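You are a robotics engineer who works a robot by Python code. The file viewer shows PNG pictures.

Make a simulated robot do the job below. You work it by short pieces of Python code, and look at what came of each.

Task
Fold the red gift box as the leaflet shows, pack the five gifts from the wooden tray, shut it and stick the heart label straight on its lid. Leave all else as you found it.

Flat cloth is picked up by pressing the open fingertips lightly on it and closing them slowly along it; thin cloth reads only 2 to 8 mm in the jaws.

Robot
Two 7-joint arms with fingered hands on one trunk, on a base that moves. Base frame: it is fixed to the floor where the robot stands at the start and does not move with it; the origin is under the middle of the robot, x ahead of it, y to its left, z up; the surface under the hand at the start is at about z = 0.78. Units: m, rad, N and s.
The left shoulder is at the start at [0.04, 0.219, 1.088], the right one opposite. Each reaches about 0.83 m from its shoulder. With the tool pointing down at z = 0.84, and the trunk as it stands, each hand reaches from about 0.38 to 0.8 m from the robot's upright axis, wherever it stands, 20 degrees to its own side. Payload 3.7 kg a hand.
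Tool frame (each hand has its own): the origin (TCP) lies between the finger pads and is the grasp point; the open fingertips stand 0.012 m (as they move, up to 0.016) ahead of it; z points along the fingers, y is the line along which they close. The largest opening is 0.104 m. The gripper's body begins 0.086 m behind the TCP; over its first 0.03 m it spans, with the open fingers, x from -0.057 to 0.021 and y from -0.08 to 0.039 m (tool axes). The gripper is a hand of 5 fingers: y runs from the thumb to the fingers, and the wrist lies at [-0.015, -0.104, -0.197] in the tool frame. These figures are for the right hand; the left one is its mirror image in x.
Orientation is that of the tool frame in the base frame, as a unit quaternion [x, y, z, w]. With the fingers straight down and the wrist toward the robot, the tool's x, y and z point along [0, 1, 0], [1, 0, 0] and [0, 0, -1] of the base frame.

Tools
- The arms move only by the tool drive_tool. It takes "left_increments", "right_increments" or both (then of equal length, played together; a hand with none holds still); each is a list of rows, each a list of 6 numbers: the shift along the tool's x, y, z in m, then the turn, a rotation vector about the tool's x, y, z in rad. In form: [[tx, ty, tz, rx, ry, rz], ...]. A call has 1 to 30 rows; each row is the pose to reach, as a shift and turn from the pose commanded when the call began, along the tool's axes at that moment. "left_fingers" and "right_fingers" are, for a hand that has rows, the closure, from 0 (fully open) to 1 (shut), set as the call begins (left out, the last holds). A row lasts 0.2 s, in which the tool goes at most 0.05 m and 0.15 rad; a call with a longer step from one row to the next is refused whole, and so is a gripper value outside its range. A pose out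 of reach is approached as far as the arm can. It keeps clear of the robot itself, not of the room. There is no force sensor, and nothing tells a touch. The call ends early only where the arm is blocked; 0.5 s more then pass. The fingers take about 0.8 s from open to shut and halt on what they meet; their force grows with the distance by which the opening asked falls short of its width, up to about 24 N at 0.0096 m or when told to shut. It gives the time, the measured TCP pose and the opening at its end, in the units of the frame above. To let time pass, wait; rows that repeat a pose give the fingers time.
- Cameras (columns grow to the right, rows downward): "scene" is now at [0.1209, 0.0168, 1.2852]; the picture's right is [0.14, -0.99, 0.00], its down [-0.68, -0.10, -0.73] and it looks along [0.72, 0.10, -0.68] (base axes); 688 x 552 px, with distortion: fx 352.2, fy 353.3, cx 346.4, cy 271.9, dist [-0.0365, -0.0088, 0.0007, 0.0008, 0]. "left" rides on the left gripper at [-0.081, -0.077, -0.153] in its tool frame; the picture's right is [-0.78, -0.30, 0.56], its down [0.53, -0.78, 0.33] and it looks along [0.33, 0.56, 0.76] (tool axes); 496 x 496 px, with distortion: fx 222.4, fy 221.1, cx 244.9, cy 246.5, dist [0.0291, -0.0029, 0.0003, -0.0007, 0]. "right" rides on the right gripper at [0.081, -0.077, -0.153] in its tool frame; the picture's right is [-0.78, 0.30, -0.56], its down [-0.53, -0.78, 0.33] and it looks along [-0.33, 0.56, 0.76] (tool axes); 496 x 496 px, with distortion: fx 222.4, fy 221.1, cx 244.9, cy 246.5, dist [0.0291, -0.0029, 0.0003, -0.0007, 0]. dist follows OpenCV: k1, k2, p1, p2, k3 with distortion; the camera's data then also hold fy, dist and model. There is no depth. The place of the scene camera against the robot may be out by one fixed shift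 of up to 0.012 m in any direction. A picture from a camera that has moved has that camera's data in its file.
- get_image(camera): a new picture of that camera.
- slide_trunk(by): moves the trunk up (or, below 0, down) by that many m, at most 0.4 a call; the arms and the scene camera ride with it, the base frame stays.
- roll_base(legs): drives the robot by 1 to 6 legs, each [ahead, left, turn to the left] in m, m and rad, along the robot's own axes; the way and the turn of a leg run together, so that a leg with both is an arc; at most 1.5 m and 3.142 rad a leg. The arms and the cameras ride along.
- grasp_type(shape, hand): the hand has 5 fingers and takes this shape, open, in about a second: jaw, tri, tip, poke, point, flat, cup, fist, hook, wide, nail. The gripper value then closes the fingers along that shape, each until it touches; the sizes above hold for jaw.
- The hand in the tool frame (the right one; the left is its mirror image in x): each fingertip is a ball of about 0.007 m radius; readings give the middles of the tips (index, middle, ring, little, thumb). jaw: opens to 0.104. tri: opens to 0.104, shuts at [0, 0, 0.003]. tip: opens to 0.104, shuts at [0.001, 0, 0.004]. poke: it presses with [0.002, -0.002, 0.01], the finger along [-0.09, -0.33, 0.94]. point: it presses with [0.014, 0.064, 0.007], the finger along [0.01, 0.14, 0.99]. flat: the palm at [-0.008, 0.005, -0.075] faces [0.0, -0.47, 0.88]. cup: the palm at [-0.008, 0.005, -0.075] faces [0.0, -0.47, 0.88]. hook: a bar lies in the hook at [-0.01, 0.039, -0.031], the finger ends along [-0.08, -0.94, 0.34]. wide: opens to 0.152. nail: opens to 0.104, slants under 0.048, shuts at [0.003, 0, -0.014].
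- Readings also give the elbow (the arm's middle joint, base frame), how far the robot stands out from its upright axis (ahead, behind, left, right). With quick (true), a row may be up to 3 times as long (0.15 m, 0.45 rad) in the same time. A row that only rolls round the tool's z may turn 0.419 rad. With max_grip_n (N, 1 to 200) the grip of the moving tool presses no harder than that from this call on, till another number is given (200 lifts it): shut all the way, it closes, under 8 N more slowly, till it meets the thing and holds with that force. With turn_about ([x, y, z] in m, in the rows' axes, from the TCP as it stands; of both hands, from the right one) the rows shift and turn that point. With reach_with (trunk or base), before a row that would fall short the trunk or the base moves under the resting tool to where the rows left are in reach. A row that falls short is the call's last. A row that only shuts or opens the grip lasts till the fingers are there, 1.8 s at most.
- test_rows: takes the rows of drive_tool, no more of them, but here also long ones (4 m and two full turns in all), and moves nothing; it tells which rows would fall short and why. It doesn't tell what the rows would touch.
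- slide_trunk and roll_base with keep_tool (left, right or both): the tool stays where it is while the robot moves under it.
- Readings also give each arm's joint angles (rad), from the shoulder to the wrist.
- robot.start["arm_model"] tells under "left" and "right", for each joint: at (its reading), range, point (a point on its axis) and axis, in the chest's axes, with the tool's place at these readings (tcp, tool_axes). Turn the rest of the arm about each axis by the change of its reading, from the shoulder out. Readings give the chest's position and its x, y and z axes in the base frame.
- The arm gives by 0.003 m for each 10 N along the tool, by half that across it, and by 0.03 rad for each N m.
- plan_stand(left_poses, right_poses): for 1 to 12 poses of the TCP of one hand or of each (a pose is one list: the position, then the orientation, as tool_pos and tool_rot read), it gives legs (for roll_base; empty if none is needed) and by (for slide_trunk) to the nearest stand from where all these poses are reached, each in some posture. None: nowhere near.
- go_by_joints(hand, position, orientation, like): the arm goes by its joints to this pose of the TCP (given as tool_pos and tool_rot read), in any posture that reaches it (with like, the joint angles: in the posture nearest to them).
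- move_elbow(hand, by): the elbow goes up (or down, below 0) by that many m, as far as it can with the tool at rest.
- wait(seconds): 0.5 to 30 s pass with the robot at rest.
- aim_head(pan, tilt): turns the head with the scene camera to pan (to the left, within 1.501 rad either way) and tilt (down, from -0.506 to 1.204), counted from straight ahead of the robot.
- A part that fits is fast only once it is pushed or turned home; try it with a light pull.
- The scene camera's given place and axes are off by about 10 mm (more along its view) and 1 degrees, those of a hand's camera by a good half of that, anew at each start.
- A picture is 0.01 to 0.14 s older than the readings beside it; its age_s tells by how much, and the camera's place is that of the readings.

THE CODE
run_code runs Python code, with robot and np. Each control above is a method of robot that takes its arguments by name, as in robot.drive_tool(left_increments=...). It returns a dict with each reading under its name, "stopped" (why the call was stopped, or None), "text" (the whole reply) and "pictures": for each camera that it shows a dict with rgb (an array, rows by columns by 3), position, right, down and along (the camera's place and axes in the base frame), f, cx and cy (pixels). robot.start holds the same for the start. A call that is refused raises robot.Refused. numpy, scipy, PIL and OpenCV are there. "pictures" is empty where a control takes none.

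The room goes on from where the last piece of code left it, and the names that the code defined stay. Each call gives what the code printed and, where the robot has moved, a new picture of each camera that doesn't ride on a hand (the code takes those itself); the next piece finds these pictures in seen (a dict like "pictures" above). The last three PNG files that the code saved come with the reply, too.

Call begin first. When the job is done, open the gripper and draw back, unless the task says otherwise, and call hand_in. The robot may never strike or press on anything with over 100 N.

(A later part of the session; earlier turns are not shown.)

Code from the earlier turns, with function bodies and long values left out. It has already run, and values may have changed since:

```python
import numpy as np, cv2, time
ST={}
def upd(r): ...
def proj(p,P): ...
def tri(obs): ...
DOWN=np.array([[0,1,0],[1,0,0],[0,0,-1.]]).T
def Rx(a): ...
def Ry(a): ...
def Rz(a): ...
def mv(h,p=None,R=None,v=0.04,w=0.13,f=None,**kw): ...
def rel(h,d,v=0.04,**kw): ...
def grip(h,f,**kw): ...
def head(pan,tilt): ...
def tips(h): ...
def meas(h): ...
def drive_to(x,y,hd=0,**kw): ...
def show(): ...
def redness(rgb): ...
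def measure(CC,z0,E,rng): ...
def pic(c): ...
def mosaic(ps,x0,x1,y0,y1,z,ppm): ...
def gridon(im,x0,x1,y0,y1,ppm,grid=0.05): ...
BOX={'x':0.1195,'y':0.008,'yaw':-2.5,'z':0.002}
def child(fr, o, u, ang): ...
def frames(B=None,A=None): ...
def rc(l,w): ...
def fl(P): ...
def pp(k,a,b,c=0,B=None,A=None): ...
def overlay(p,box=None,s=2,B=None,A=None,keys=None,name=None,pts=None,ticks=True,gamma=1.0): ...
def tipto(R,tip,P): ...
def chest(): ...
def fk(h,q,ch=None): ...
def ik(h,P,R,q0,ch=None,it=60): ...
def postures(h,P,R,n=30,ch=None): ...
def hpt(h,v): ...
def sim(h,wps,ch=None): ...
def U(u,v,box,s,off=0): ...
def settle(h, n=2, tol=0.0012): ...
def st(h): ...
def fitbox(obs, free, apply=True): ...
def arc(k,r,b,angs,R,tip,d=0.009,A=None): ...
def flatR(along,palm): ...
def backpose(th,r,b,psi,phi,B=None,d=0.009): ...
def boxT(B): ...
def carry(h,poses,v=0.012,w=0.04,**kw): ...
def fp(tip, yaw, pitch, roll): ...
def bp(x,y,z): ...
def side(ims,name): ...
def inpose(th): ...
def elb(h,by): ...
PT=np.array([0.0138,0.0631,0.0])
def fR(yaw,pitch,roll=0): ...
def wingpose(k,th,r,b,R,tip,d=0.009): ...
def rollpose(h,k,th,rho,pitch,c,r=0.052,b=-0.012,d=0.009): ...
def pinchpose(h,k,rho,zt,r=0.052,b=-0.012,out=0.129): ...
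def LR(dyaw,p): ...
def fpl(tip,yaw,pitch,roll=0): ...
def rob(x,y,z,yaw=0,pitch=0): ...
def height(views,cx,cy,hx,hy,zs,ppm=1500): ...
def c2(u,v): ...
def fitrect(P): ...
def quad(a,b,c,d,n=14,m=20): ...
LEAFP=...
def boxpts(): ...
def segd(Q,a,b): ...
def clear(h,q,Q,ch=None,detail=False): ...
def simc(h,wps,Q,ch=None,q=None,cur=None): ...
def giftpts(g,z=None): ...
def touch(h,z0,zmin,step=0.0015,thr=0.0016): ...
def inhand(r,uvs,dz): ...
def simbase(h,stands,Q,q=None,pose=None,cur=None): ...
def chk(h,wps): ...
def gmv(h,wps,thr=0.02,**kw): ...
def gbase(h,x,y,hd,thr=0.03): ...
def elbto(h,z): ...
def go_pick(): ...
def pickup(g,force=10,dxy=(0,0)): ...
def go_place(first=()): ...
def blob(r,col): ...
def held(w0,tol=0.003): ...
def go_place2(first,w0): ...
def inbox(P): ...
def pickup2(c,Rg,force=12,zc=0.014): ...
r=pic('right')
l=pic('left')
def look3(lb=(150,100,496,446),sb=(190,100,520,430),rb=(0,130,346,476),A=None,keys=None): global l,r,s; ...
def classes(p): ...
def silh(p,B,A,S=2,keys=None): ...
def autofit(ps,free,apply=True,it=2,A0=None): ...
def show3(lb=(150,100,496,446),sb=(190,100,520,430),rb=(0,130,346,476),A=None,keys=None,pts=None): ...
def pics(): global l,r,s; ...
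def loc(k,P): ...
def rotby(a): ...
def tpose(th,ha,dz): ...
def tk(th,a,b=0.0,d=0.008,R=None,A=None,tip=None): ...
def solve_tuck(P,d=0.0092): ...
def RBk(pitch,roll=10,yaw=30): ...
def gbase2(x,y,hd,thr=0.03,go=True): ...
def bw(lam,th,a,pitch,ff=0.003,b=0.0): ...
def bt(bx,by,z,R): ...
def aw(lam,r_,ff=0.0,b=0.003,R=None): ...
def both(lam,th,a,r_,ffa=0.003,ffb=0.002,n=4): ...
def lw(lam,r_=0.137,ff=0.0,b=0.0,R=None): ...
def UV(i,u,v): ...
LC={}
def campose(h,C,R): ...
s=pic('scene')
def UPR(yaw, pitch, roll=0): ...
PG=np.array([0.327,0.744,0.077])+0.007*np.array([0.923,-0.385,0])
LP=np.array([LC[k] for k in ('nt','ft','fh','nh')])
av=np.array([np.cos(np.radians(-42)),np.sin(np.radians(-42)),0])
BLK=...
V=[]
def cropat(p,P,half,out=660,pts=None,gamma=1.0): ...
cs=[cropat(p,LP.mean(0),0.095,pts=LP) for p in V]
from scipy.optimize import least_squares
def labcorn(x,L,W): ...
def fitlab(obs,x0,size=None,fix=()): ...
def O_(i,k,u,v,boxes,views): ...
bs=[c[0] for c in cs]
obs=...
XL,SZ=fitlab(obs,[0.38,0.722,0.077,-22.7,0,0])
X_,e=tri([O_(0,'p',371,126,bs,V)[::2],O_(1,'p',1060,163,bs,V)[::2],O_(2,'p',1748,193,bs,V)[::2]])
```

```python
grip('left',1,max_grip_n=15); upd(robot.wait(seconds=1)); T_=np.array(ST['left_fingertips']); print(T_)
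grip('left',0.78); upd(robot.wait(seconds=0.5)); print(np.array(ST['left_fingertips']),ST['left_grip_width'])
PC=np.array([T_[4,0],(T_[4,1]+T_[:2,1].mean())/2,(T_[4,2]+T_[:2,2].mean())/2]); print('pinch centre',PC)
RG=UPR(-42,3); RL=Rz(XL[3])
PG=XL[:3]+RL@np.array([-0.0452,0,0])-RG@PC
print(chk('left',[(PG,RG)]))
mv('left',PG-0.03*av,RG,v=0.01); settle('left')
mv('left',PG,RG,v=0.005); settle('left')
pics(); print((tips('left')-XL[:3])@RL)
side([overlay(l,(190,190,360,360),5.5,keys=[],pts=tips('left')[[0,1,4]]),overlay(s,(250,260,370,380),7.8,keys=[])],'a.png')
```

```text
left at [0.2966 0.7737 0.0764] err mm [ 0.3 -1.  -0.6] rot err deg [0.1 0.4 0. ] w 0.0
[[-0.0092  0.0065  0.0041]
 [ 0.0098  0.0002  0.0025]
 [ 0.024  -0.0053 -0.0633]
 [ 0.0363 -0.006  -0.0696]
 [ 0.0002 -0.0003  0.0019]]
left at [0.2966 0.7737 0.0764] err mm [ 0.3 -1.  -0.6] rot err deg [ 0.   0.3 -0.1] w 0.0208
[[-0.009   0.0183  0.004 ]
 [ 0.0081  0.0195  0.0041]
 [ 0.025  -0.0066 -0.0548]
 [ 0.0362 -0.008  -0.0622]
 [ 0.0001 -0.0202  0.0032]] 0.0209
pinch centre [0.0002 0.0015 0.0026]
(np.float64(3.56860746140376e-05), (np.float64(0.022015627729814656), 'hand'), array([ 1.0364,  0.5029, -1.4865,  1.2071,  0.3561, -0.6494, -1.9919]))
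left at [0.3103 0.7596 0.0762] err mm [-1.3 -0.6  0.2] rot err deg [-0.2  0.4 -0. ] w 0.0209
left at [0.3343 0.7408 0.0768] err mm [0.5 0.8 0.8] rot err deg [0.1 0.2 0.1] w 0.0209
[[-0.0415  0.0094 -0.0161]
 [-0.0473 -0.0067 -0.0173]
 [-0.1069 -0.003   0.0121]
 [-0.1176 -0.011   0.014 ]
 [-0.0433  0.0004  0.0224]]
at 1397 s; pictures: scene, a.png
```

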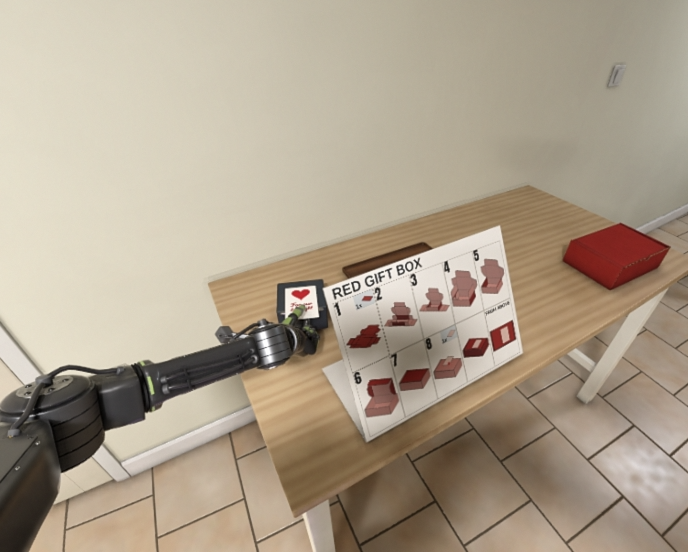

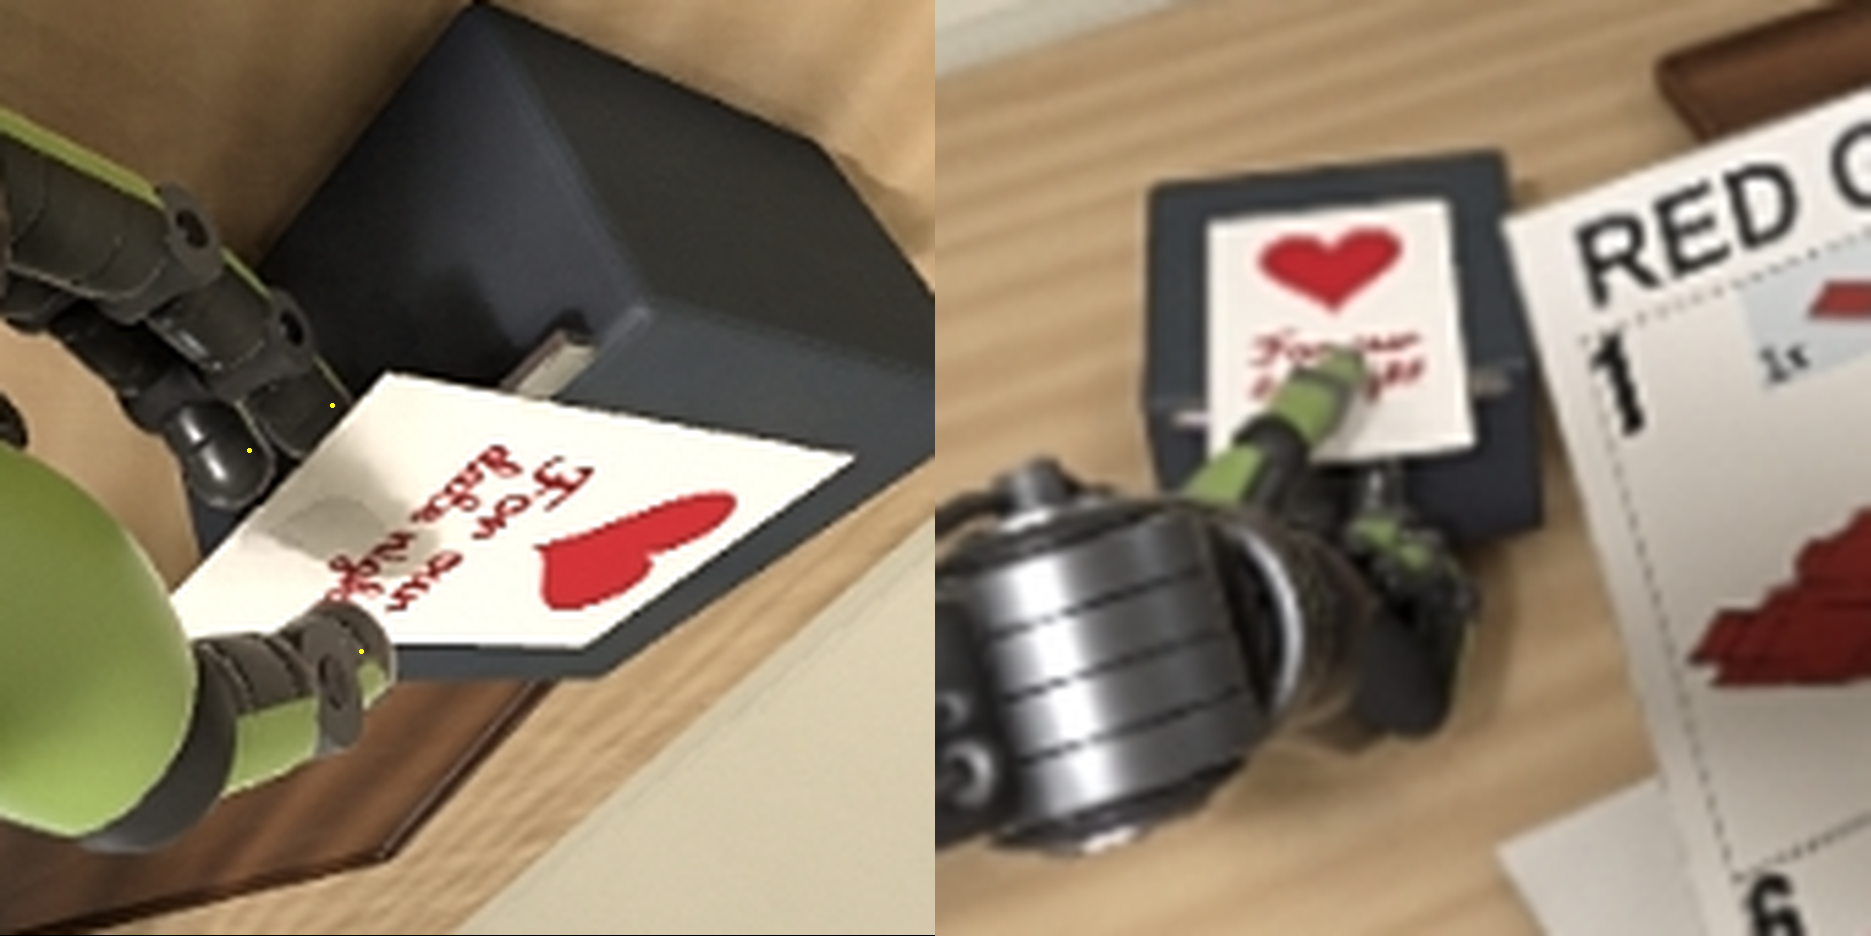

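```python
rel('left',np.array([0,0,-0.003])-0.0005*av,v=0.003); print((tips('left')[[0,1,4]]-XL[:3])@RL)
grip('left',0.92); print((tips('left')[[0,1,4]]-XL[:3])@RL)
grip('left',1,max_grip_n=15); upd(robot.wait(seconds=1)); print((tips('left')[[0,1,4]]-XL[:3])@RL, ST['left_fingertips'])
pics(); LP=np.array(list(labcorn(XL,*SZ).values()))
side([overlay(l,(190,190,360,360),5.5,keys=[],pts=LP),overlay(s,(250,260,370,380),7.8,keys=[])],'a.png')
```

```text
left at [0.3326 0.7408 0.0739] err mm [-0.9  0.4  0.9] rot err deg [0.1 0.3 0.1] w 0.0209
[[-0.0431  0.0087 -0.019 ]
 [-0.0489 -0.0074 -0.0202]
 [-0.0448 -0.0003  0.0195]]
left at [0.3329 0.741  0.074 ] err mm [-0.6  0.6  1. ] rot err deg [ 0.2  0.3 -0. ] w 0.0085
[[-0.0433  0.0077 -0.0119]
 [-0.0487 -0.0074 -0.0117]
 [-0.0461 -0.0004  0.0116]]
left at [0.3328 0.7393 0.0746] err mm [-0.6 -1.1  1.6] rot err deg [0.1 0.2 0. ] w 0.0007
[[-0.043   0.0065 -0.0039]
 [-0.0484 -0.0106 -0.0043]
 [-0.0463 -0.0016  0.0067]] [[-0.0078, 0.0044, 0.003], [0.0101, 0.0047, 0.0038], [0.0246, -0.006, -0.0642], [0.0361, -0.0072, -0.0687], [0.0009, -0.0062, 0.0021]]
at 1401 s; pictures: scene, a.png
```

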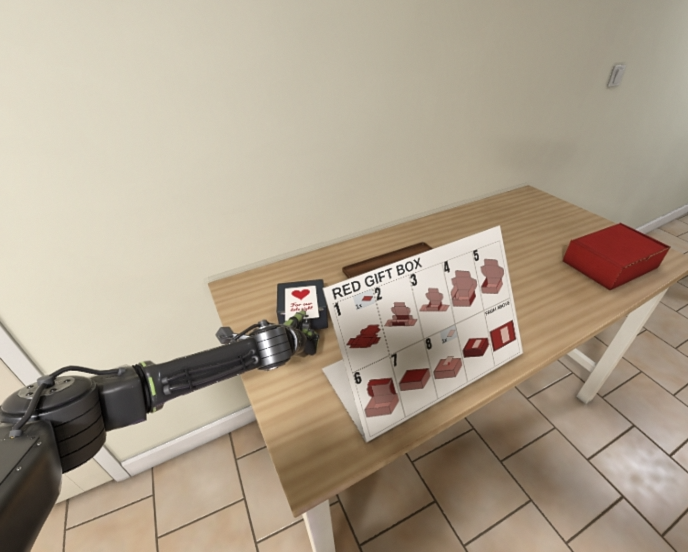

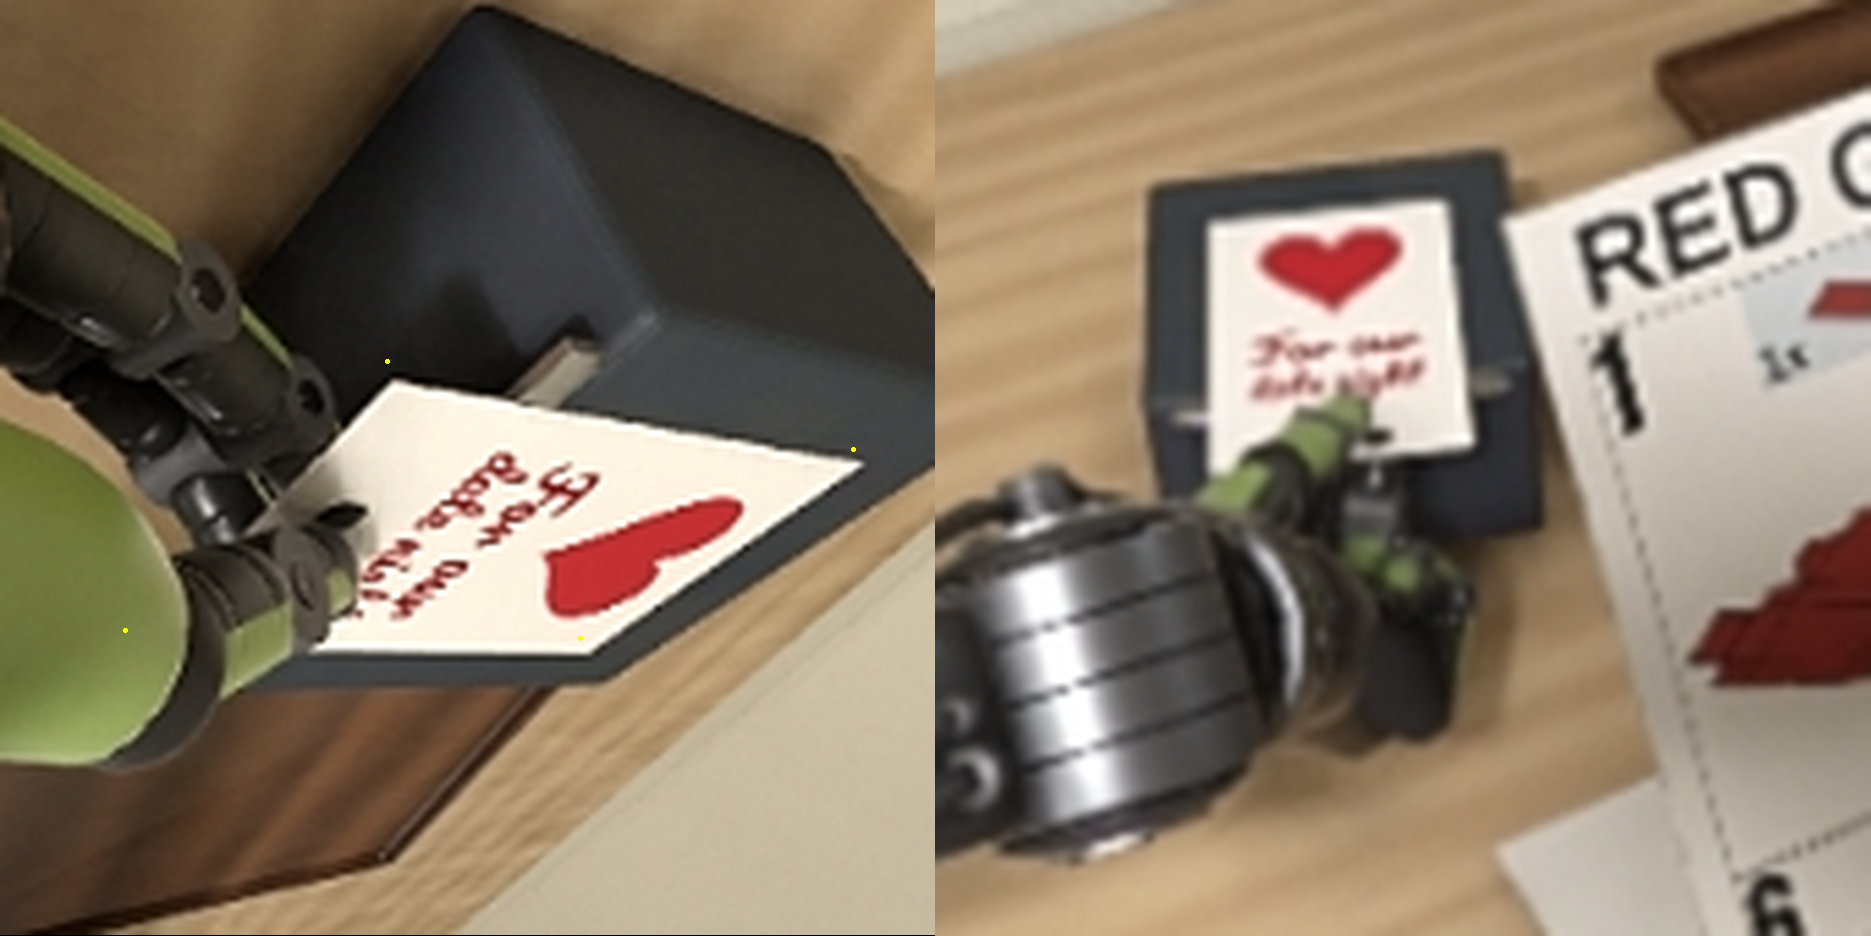

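```python
uv_=RL[:,0]
l0,s0=l,s
rel('left',-0.006*uv_+[0,0,0.001],v=0.002); print(ST['left_fingertips'])
pics()
side([overlay(l,(190,190,360,360),5.5,keys=[],pts=LP),overlay(s,(250,260,370,380),7.8,keys=[])],'a.png')
```

```text
left at [0.3328 0.7403 0.0757] err mm [ 4.8 -2.3  1.7] rot err deg [0.2 0.1 0.1] w 0.0
[[-0.0078, 0.0044, 0.003], [0.0101, 0.0047, 0.0038], [0.0245, -0.005, -0.0659], [0.0368, -0.0052, -0.0704], [0.0009, -0.0062, 0.0021]]
at 1402 s; pictures: scene, a.png
```

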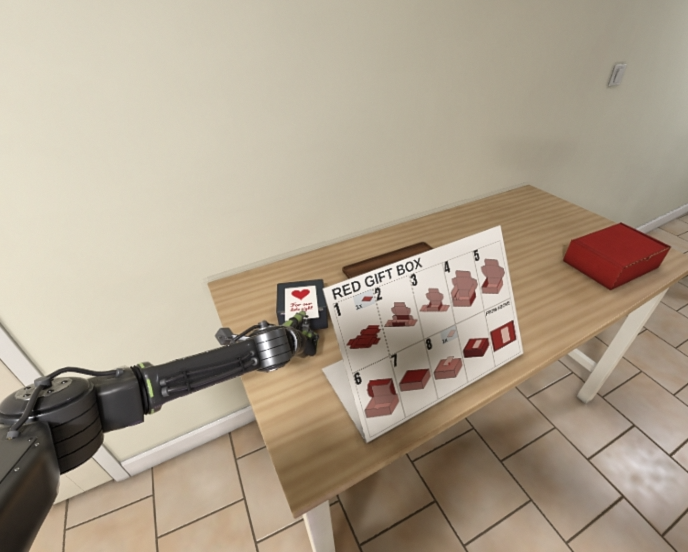

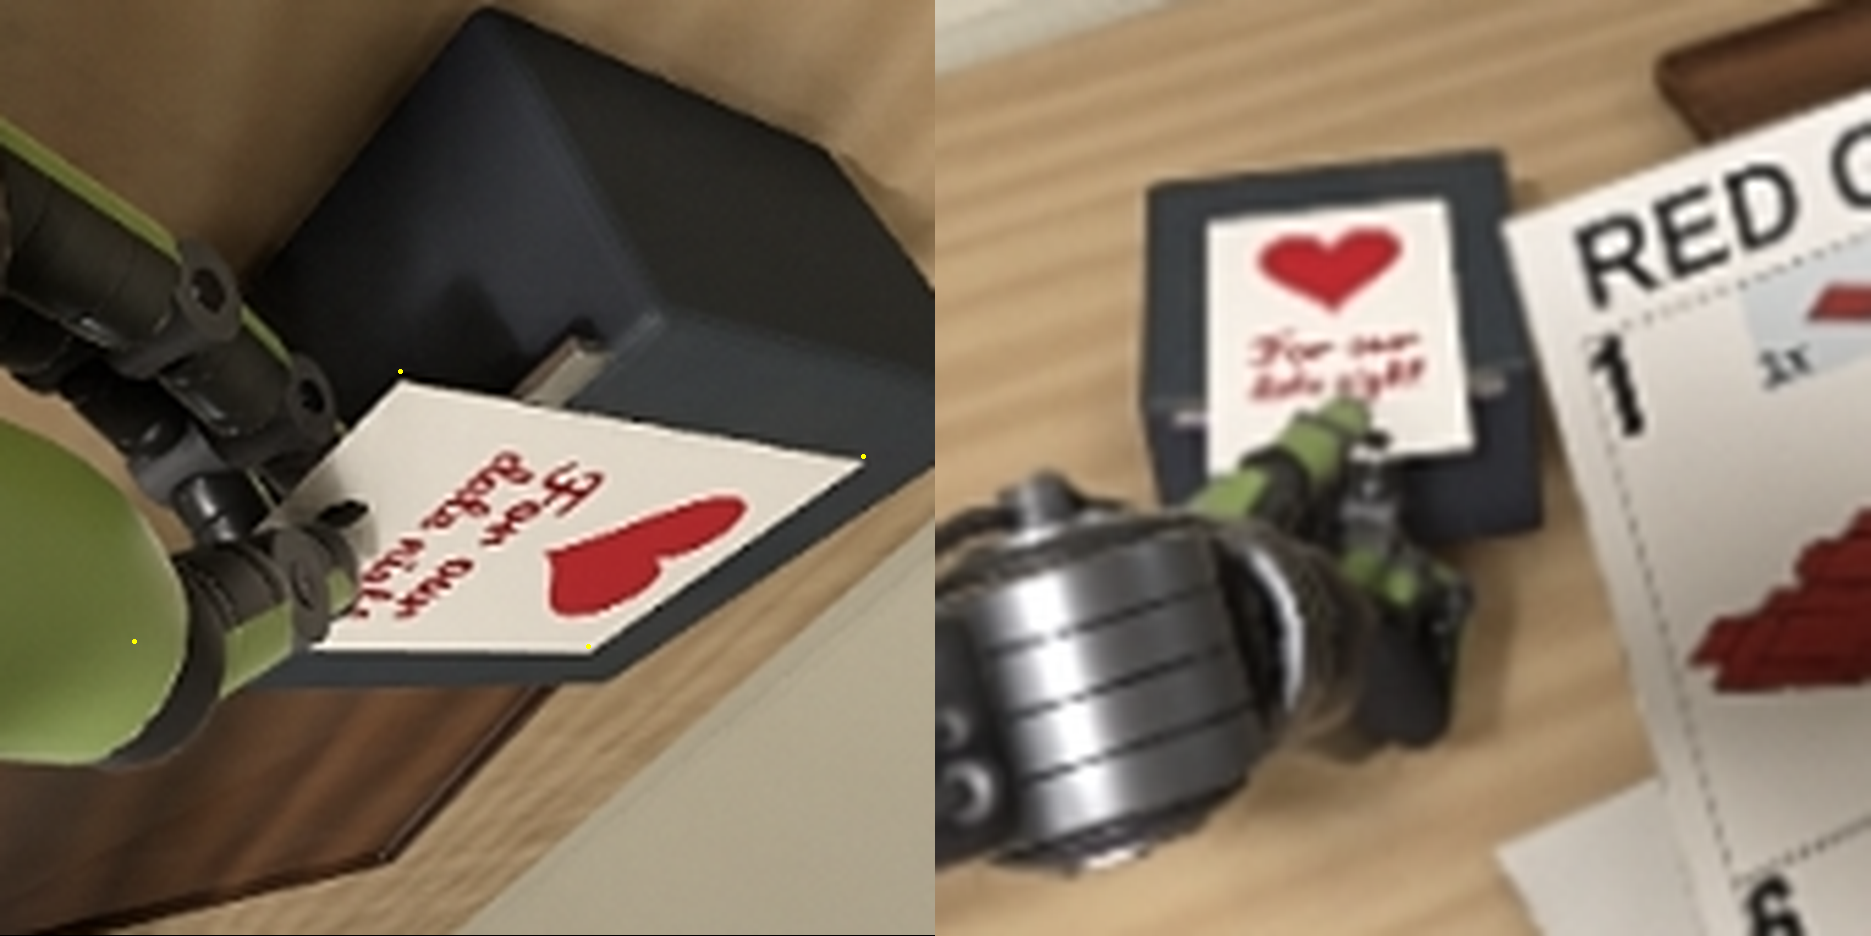

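```python
rel('left',0.0055*uv_,v=0.003)
for i in range(3):
    rel('left',[0,0,0.003],v=0.002)
pics(); print(ST['left_fingertips'])
side([overlay(l,(190,190,360,360),5.5,keys=[],pts=LP),overlay(s,(250,260,370,380),7.8,keys=[])],'a.png')
```

```text
left at [0.3332 0.7401 0.0757] err mm [ 0.2 -0.5  1.7] rot err deg [ 0.1  0.1 -0. ] w 0.0
left at [0.332  0.7414 0.077 ] err mm [-1.   0.8 -0. ] rot err deg [0.1 0.2 0. ] w 0.0
left at [0.3313 0.7391 0.0815] err mm [-1.8 -1.5  1.5] rot err deg [0.1 0.2 0. ] w 0.0
left at [0.3305 0.7402 0.085 ] err mm [-2.5 -0.4  2. ] rot err deg [ 0.2  0.3 -0. ] w 0.0
[[-0.0084, 0.0046, 0.0023], [0.0101, 0.0047, 0.0038], [0.025, -0.0041, -0.0645], [0.0368, -0.0052, -0.0704], [0.0009, -0.0062, 0.0021]]
at 1405 s; pictures: scene, a.png
```

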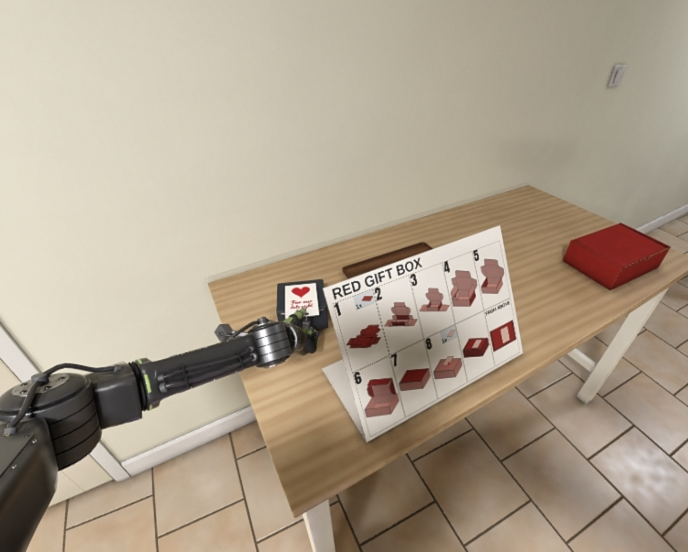

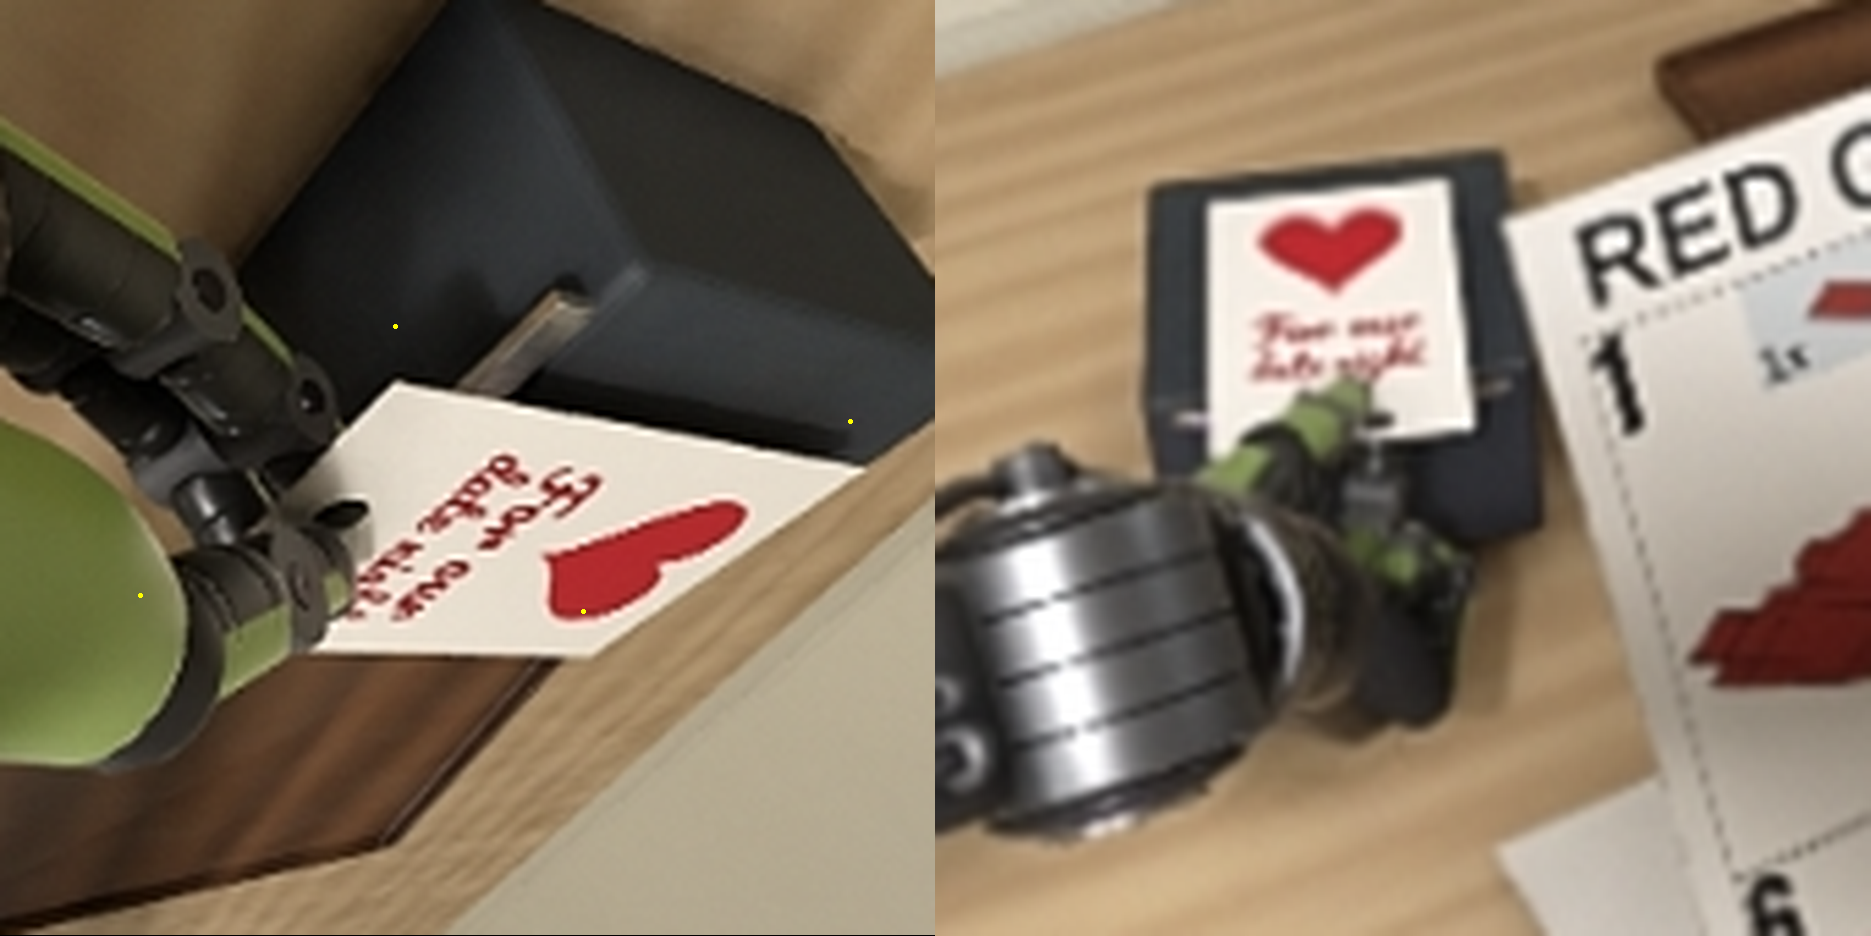

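```python
rel('left',[0,0,0.05],v=0.01)
gmv('left',[([0.27,0.83,0.17],UPR(-42,3)),([0.236,0.903,0.2],UPR(-42,3))],v=0.02)
pics(); print(ST['left_fingertips'])
side([overlay(l,(190,190,360,360),5.5,keys=[]),overlay(s,(180,240,380,440),4.6,keys=[])],'a.png')
```

```text
left at [0.3322 0.7413 0.1334] err mm [-0.9  0.7  0.4] rot err deg [ 0.2  0.3 -0. ] w 0.0
[[-0.0062, 0.0054, 0.003], [0.0101, 0.0047, 0.0038], [0.025, -0.0041, -0.0645], [0.0368, -0.0052, -0.0704], [0.0016, -0.006, 0.0018]]
at 1409 s; pictures: scene, a.png
```

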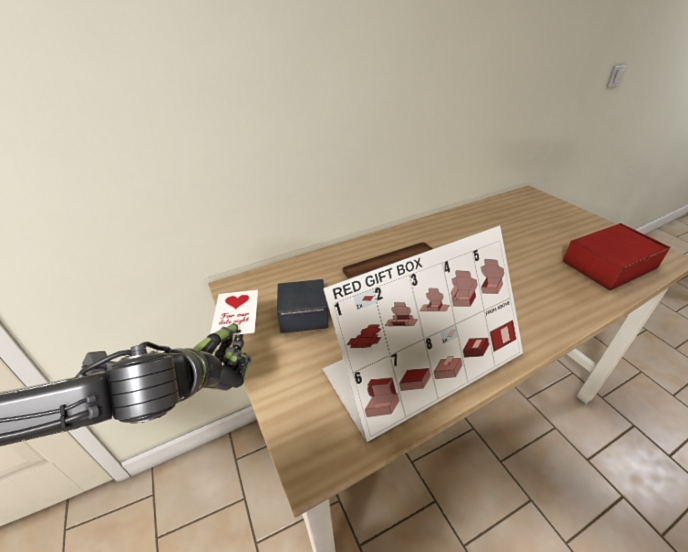

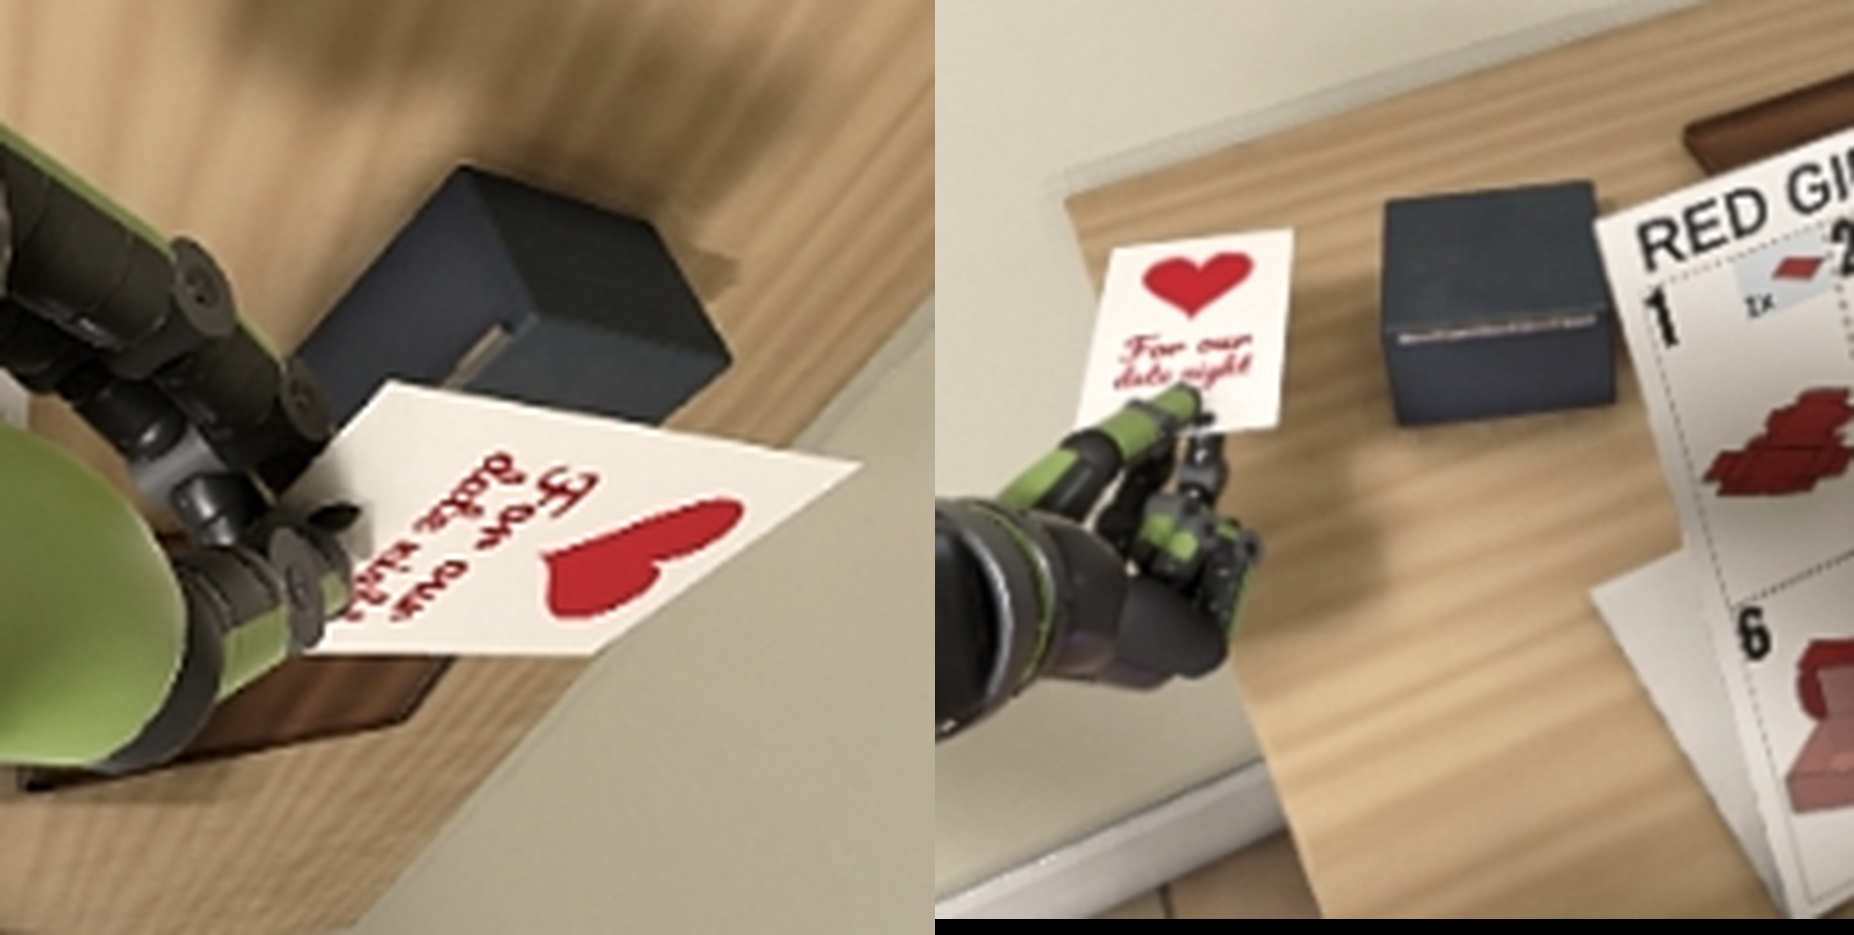

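```python
bx=(190,190,360,360)
obs=[(l,k,U(u,v,bx,5.5)) for k,u,v in [('ft',391,380),('fh',863,463),('nh',594,655)]]
p,R=meas('left'); x0=np.r_[p+0.045*uv_,-21.9,0,0]
X1,_=fitlab(obs,x0,size=(0.1143,0.0759),fix=(5,))
def setHL(X):
    global HL
    p,R=meas('left'); HL=(R.T@(X[:3]-p),R.T@Rz(X[3])@Ry(X[4])@Rx(X[5])); print(HL)
setHL(X1)
drive_to(-0.50,1.11,-35); drive_to(-0.76,1.29,-35); drive_to(-0.76,1.29,0); print(ST['left_fingertips'][4],meas('left')[0],meas('right')[0])
head(0,0.7)
drive_to(-0.76,0.55,0); drive_to(-0.76,-0.17,0); show()
pics(); side([overlay(l,(190,190,360,360),5.5,keys=[]),overlay(s,(150,130,500,430),3)],'a.png')
```

```text
label [  0.2812   0.8818   0.2004 -21.1344  -0.9845   0.    ] [0.1143 0.0759] rms 0.28 0.5
(array([-0.0142, -0.0029,  0.0481]), array([[-0.3555, -0.9346,  0.0078],
       [-0.0698,  0.0183, -0.9974],
       [ 0.9321, -0.3551, -0.0717]]))
base [ -0.5038   1.108  -34.9542] None
base [ -0.7536   1.286  -34.8969] None
base [-0.7609  1.2926 -0.8632] None
[0.0016, -0.006, 0.0018] [-0.2386  1.5342  0.2009] [-0.4747  0.7858  0.2189]
base [-0.7615  0.5563 -0.4621] None
base [-0.7586 -0.1582 -0.3475] None
left [-0.2326  0.0793  0.2003] J [1.066, 1.143, -1.436, 2.183, 0.394, -0.991, -1.899] elb [-0.5797  0.3378  0.3692] tri 0.0
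right [-0.4673 -0.6701  0.2187] J [1.824, 2.122, -1.763, 2.115, 1.475, -1.014, -0.005] elb [-0.8666 -0.6609  0.3963] point 0.0001
base [-0.7586 -0.1582 -0.3475] chest [-0.757  -0.1648  0.435 ]
at 1426 s; pictures: scene, a.png
```

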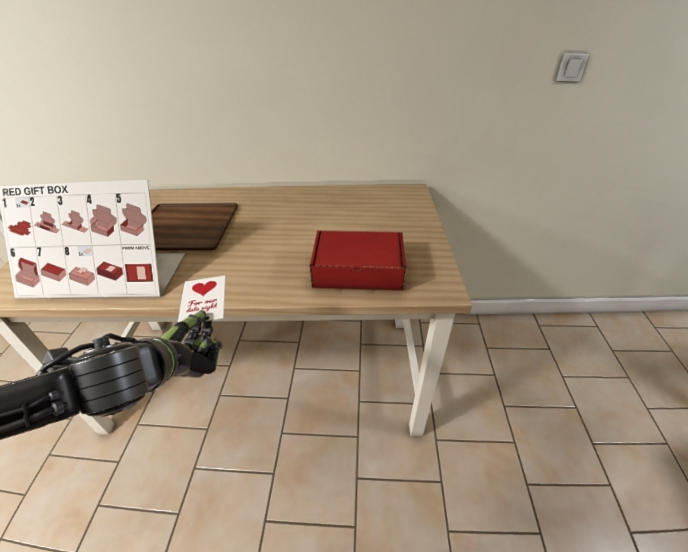

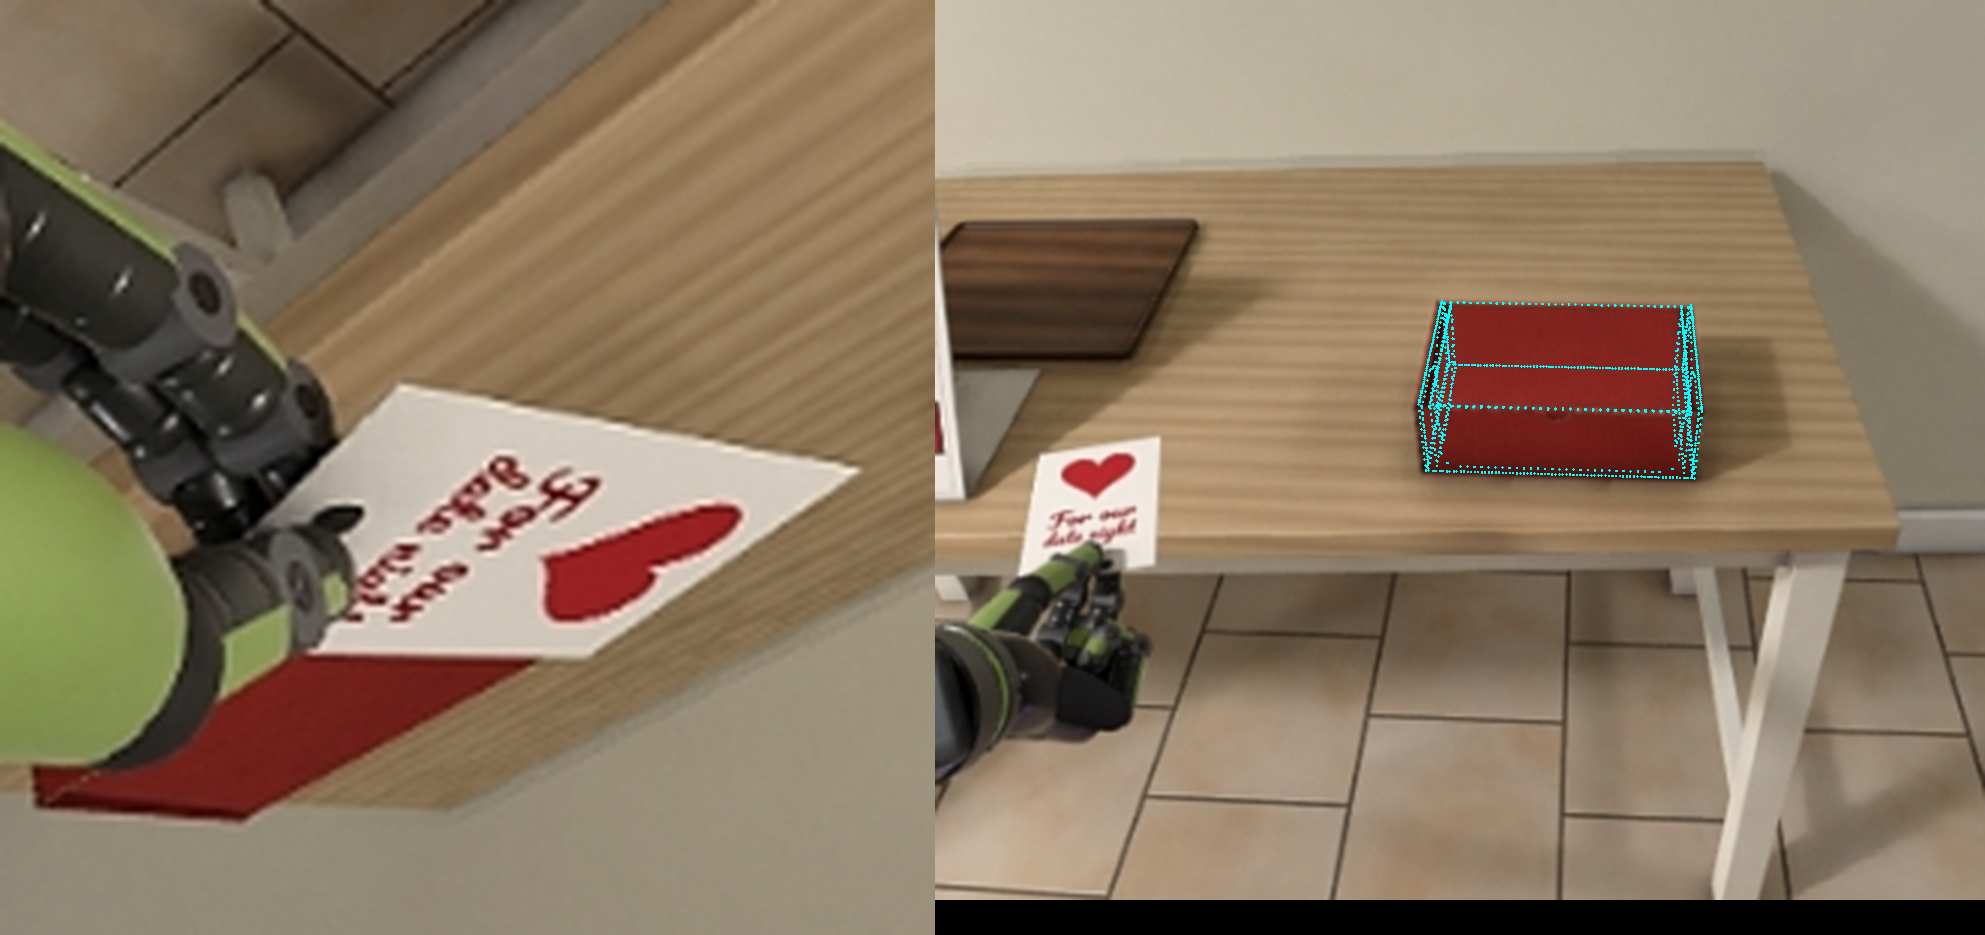

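```python
drive_to(-0.45,-0.165,3); head(-0.1,0.8)
LL,LW=0.1143,0.0759
ZL=0.0765
def labpose(tilt,h,bxh=None,by=-0.019,dyaw=0,extra=0):
    # heart edge centre at (bxh,by), h above the lid; label tilted nose-down by tilt; hand pitched 'extra' more about the pinch
    bxh=BXC+LL/2 if bxh is None else bxh
    Yb=Rz(BOX['yaw']+dyaw); Rl=Yb@Ry(tilt); E=bp(bxh,by,ZL+h-0.002); C=E-Rl@np.array([LL/2,0,0])
    Rh=Rl@HL[1].T; P=C-Rh@HL[0]
    if extra:
        pc=P+Rh@np.array([0.001,-0.0005,0.003]); Q=Yb@Ry(extra)@Yb.T; Rh=Q@Rh; P=pc+Q@(P-pc)
    return P,Rh
BXC=0.0
print(bp(0,0,0))
Y=Rz(BOX['yaw']); OBS=np.vstack([LEAFP,boxpts()])
wl=[labpose(8,0.09),labpose(16,0.03)]
simc('left',wl,OBS); gmv('left',wl,v=0.025,w=0.08); settle('left')
RV=Y@Rz(55)@Ry(-15)@DOWN
wr=[([0.0,-0.55,0.22],Y@Rz(30)@DOWN),(tipto(RV,PT,bp(0.075,-0.10,0.13)),RV)]
simc('right',wr,OBS); gmv('right',wr); settle('right'); show()
pics()
def labnow():
    p,R=meas('left'); C=p+R@HL[0]; Rl=R@HL[1]; return np.array([C+Rl@np.array(v) for v in [(-LL/2,-LW/2,0),(-LL/2,LW/2,0),(LL/2,LW/2,0),(LL/2,-LW/2,0)]])
show3(lb=(170,130,430,390),sb=(230,170,450,390),rb=(30,30,330,330),pts=labnow(),keys=['lid'])
```

```text
base [-0.4431 -0.1672  2.7464] None
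[ 0.1291 -0.2022  0.    ]
err 0.000 clr 0.085 hand q [ 1.17  0.32 -1.5   1.84  0.58 -1.21 -2.01] elb [-0.13  0.14  0.32]
err 0.000 clr 0.056 hand q [ 1.14  0.29 -1.5   1.71  0.71 -1.15 -2.08] elb [-0.14  0.13  0.31]
err 0.000 clr 0.273 hand q [ 1.83  1.6  -1.88  1.96  1.57 -0.88 -0.05] elb [-0.36 -0.71  0.43]
err 0.000 clr 0.101 hand q [ 1.31  0.87 -1.68  1.3   2.18 -0.46 -0.88] elb [-0.17 -0.61  0.37]
left [ 0.0827 -0.2143  0.135 ] J [1.138, 0.284, -1.513, 1.703, 0.702, -1.148, -2.082] elb [-0.1386  0.1334  0.3136] tri 0.0
right [ 0.1688 -0.3646  0.1153] J [1.264, 0.871, -1.606, 1.295, 2.145, -0.485, -0.887] elb [-0.1717 -0.6056  0.3719] point 0.0001
base [-0.4432 -0.1672  2.7464] chest [-0.4417 -0.1708  0.4388]
at 1441 s; pictures: scene, a.png
```

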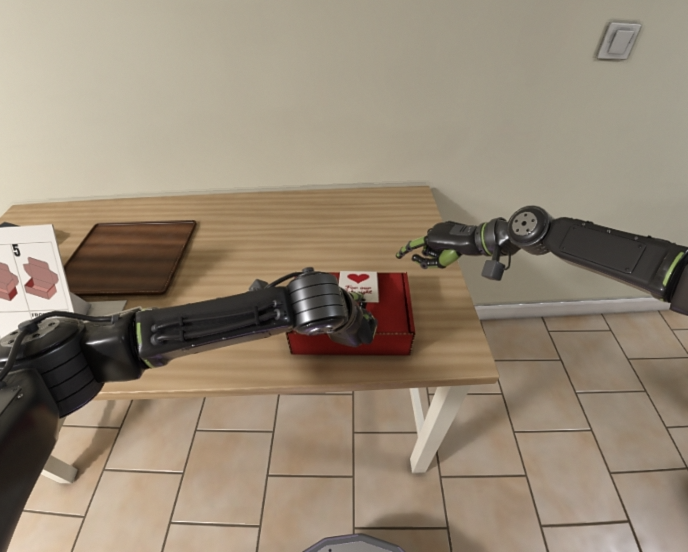

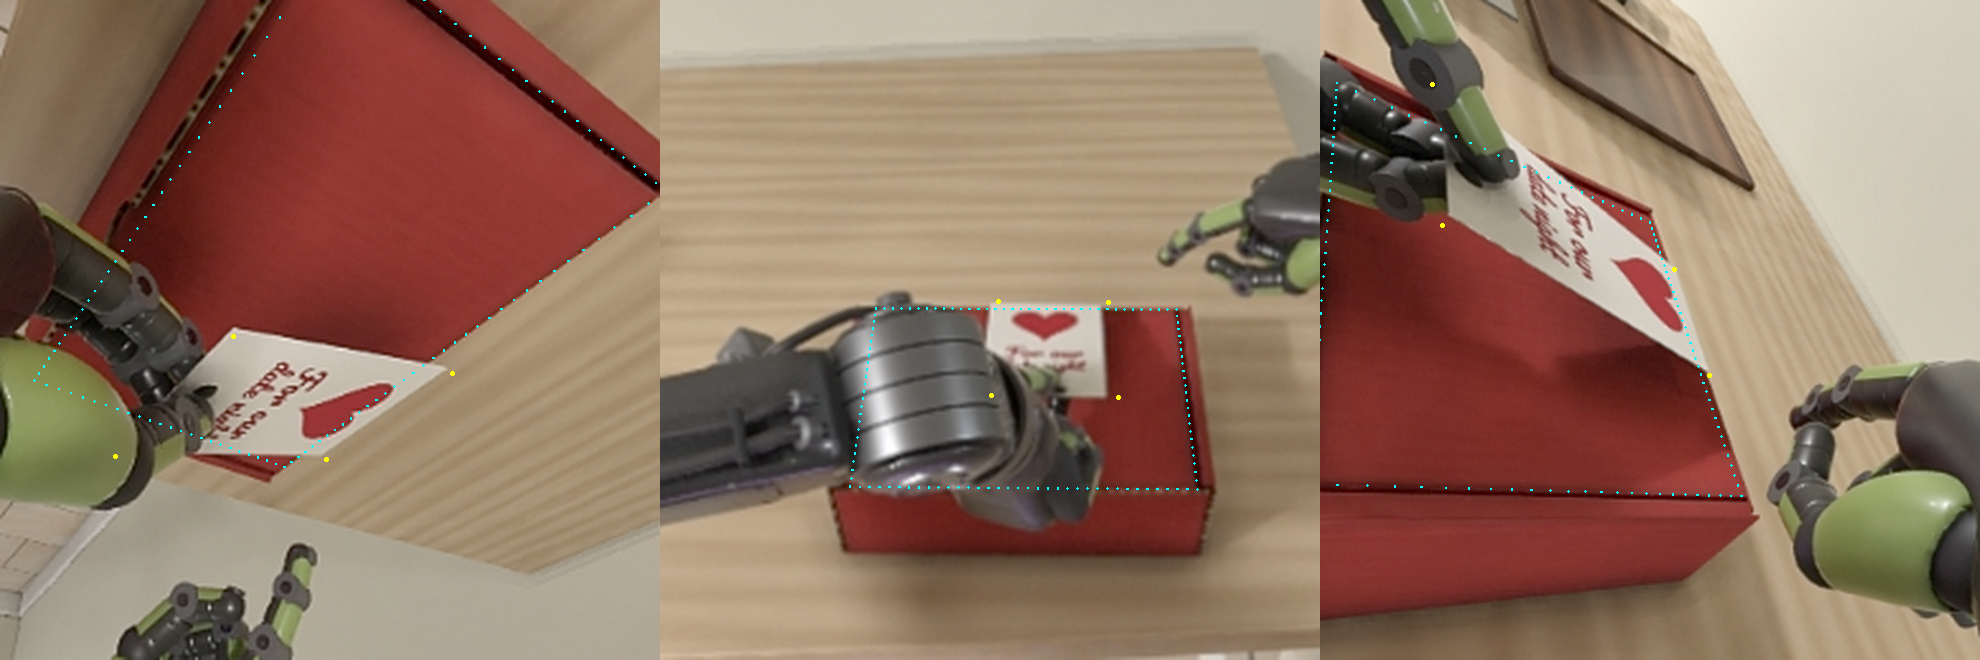

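```python
RV2=Y@Rz(75)@Ry(15)@DOWN
Pv=campose('right',bp(0.0,-0.10,0.33),RV2); print(Pv[0],inbox(Pv[0]+RV2@PT))
simc('right',[Pv],OBS); gmv('right',[Pv],v=0.025,w=0.1); settle('right')
pics(); u=proj(r,bp(0,0,0.08)); print(u)
rb=(int(u[0])-140,int(u[1])-140,int(u[0])+140,int(u[1])+140); print(rb)
side([overlay(r,rb,4.5,keys=[],gamma=0.8),overlay(l,(190,190,360,360),4,keys=[])],'a.png')
```

```text
[ 0.2091 -0.2963  0.1623] [ 0.0897 -0.0249  0.144 ]
err 0.000 clr 0.104 hand q [ 1.52  0.21 -1.78  0.49  2.06 -1.2  -0.99] elb [-0.07 -0.42  0.42]
[155.1998 184.0256]
(15, 44, 295, 324)
at 1444 s; pictures: scene, a.png
```

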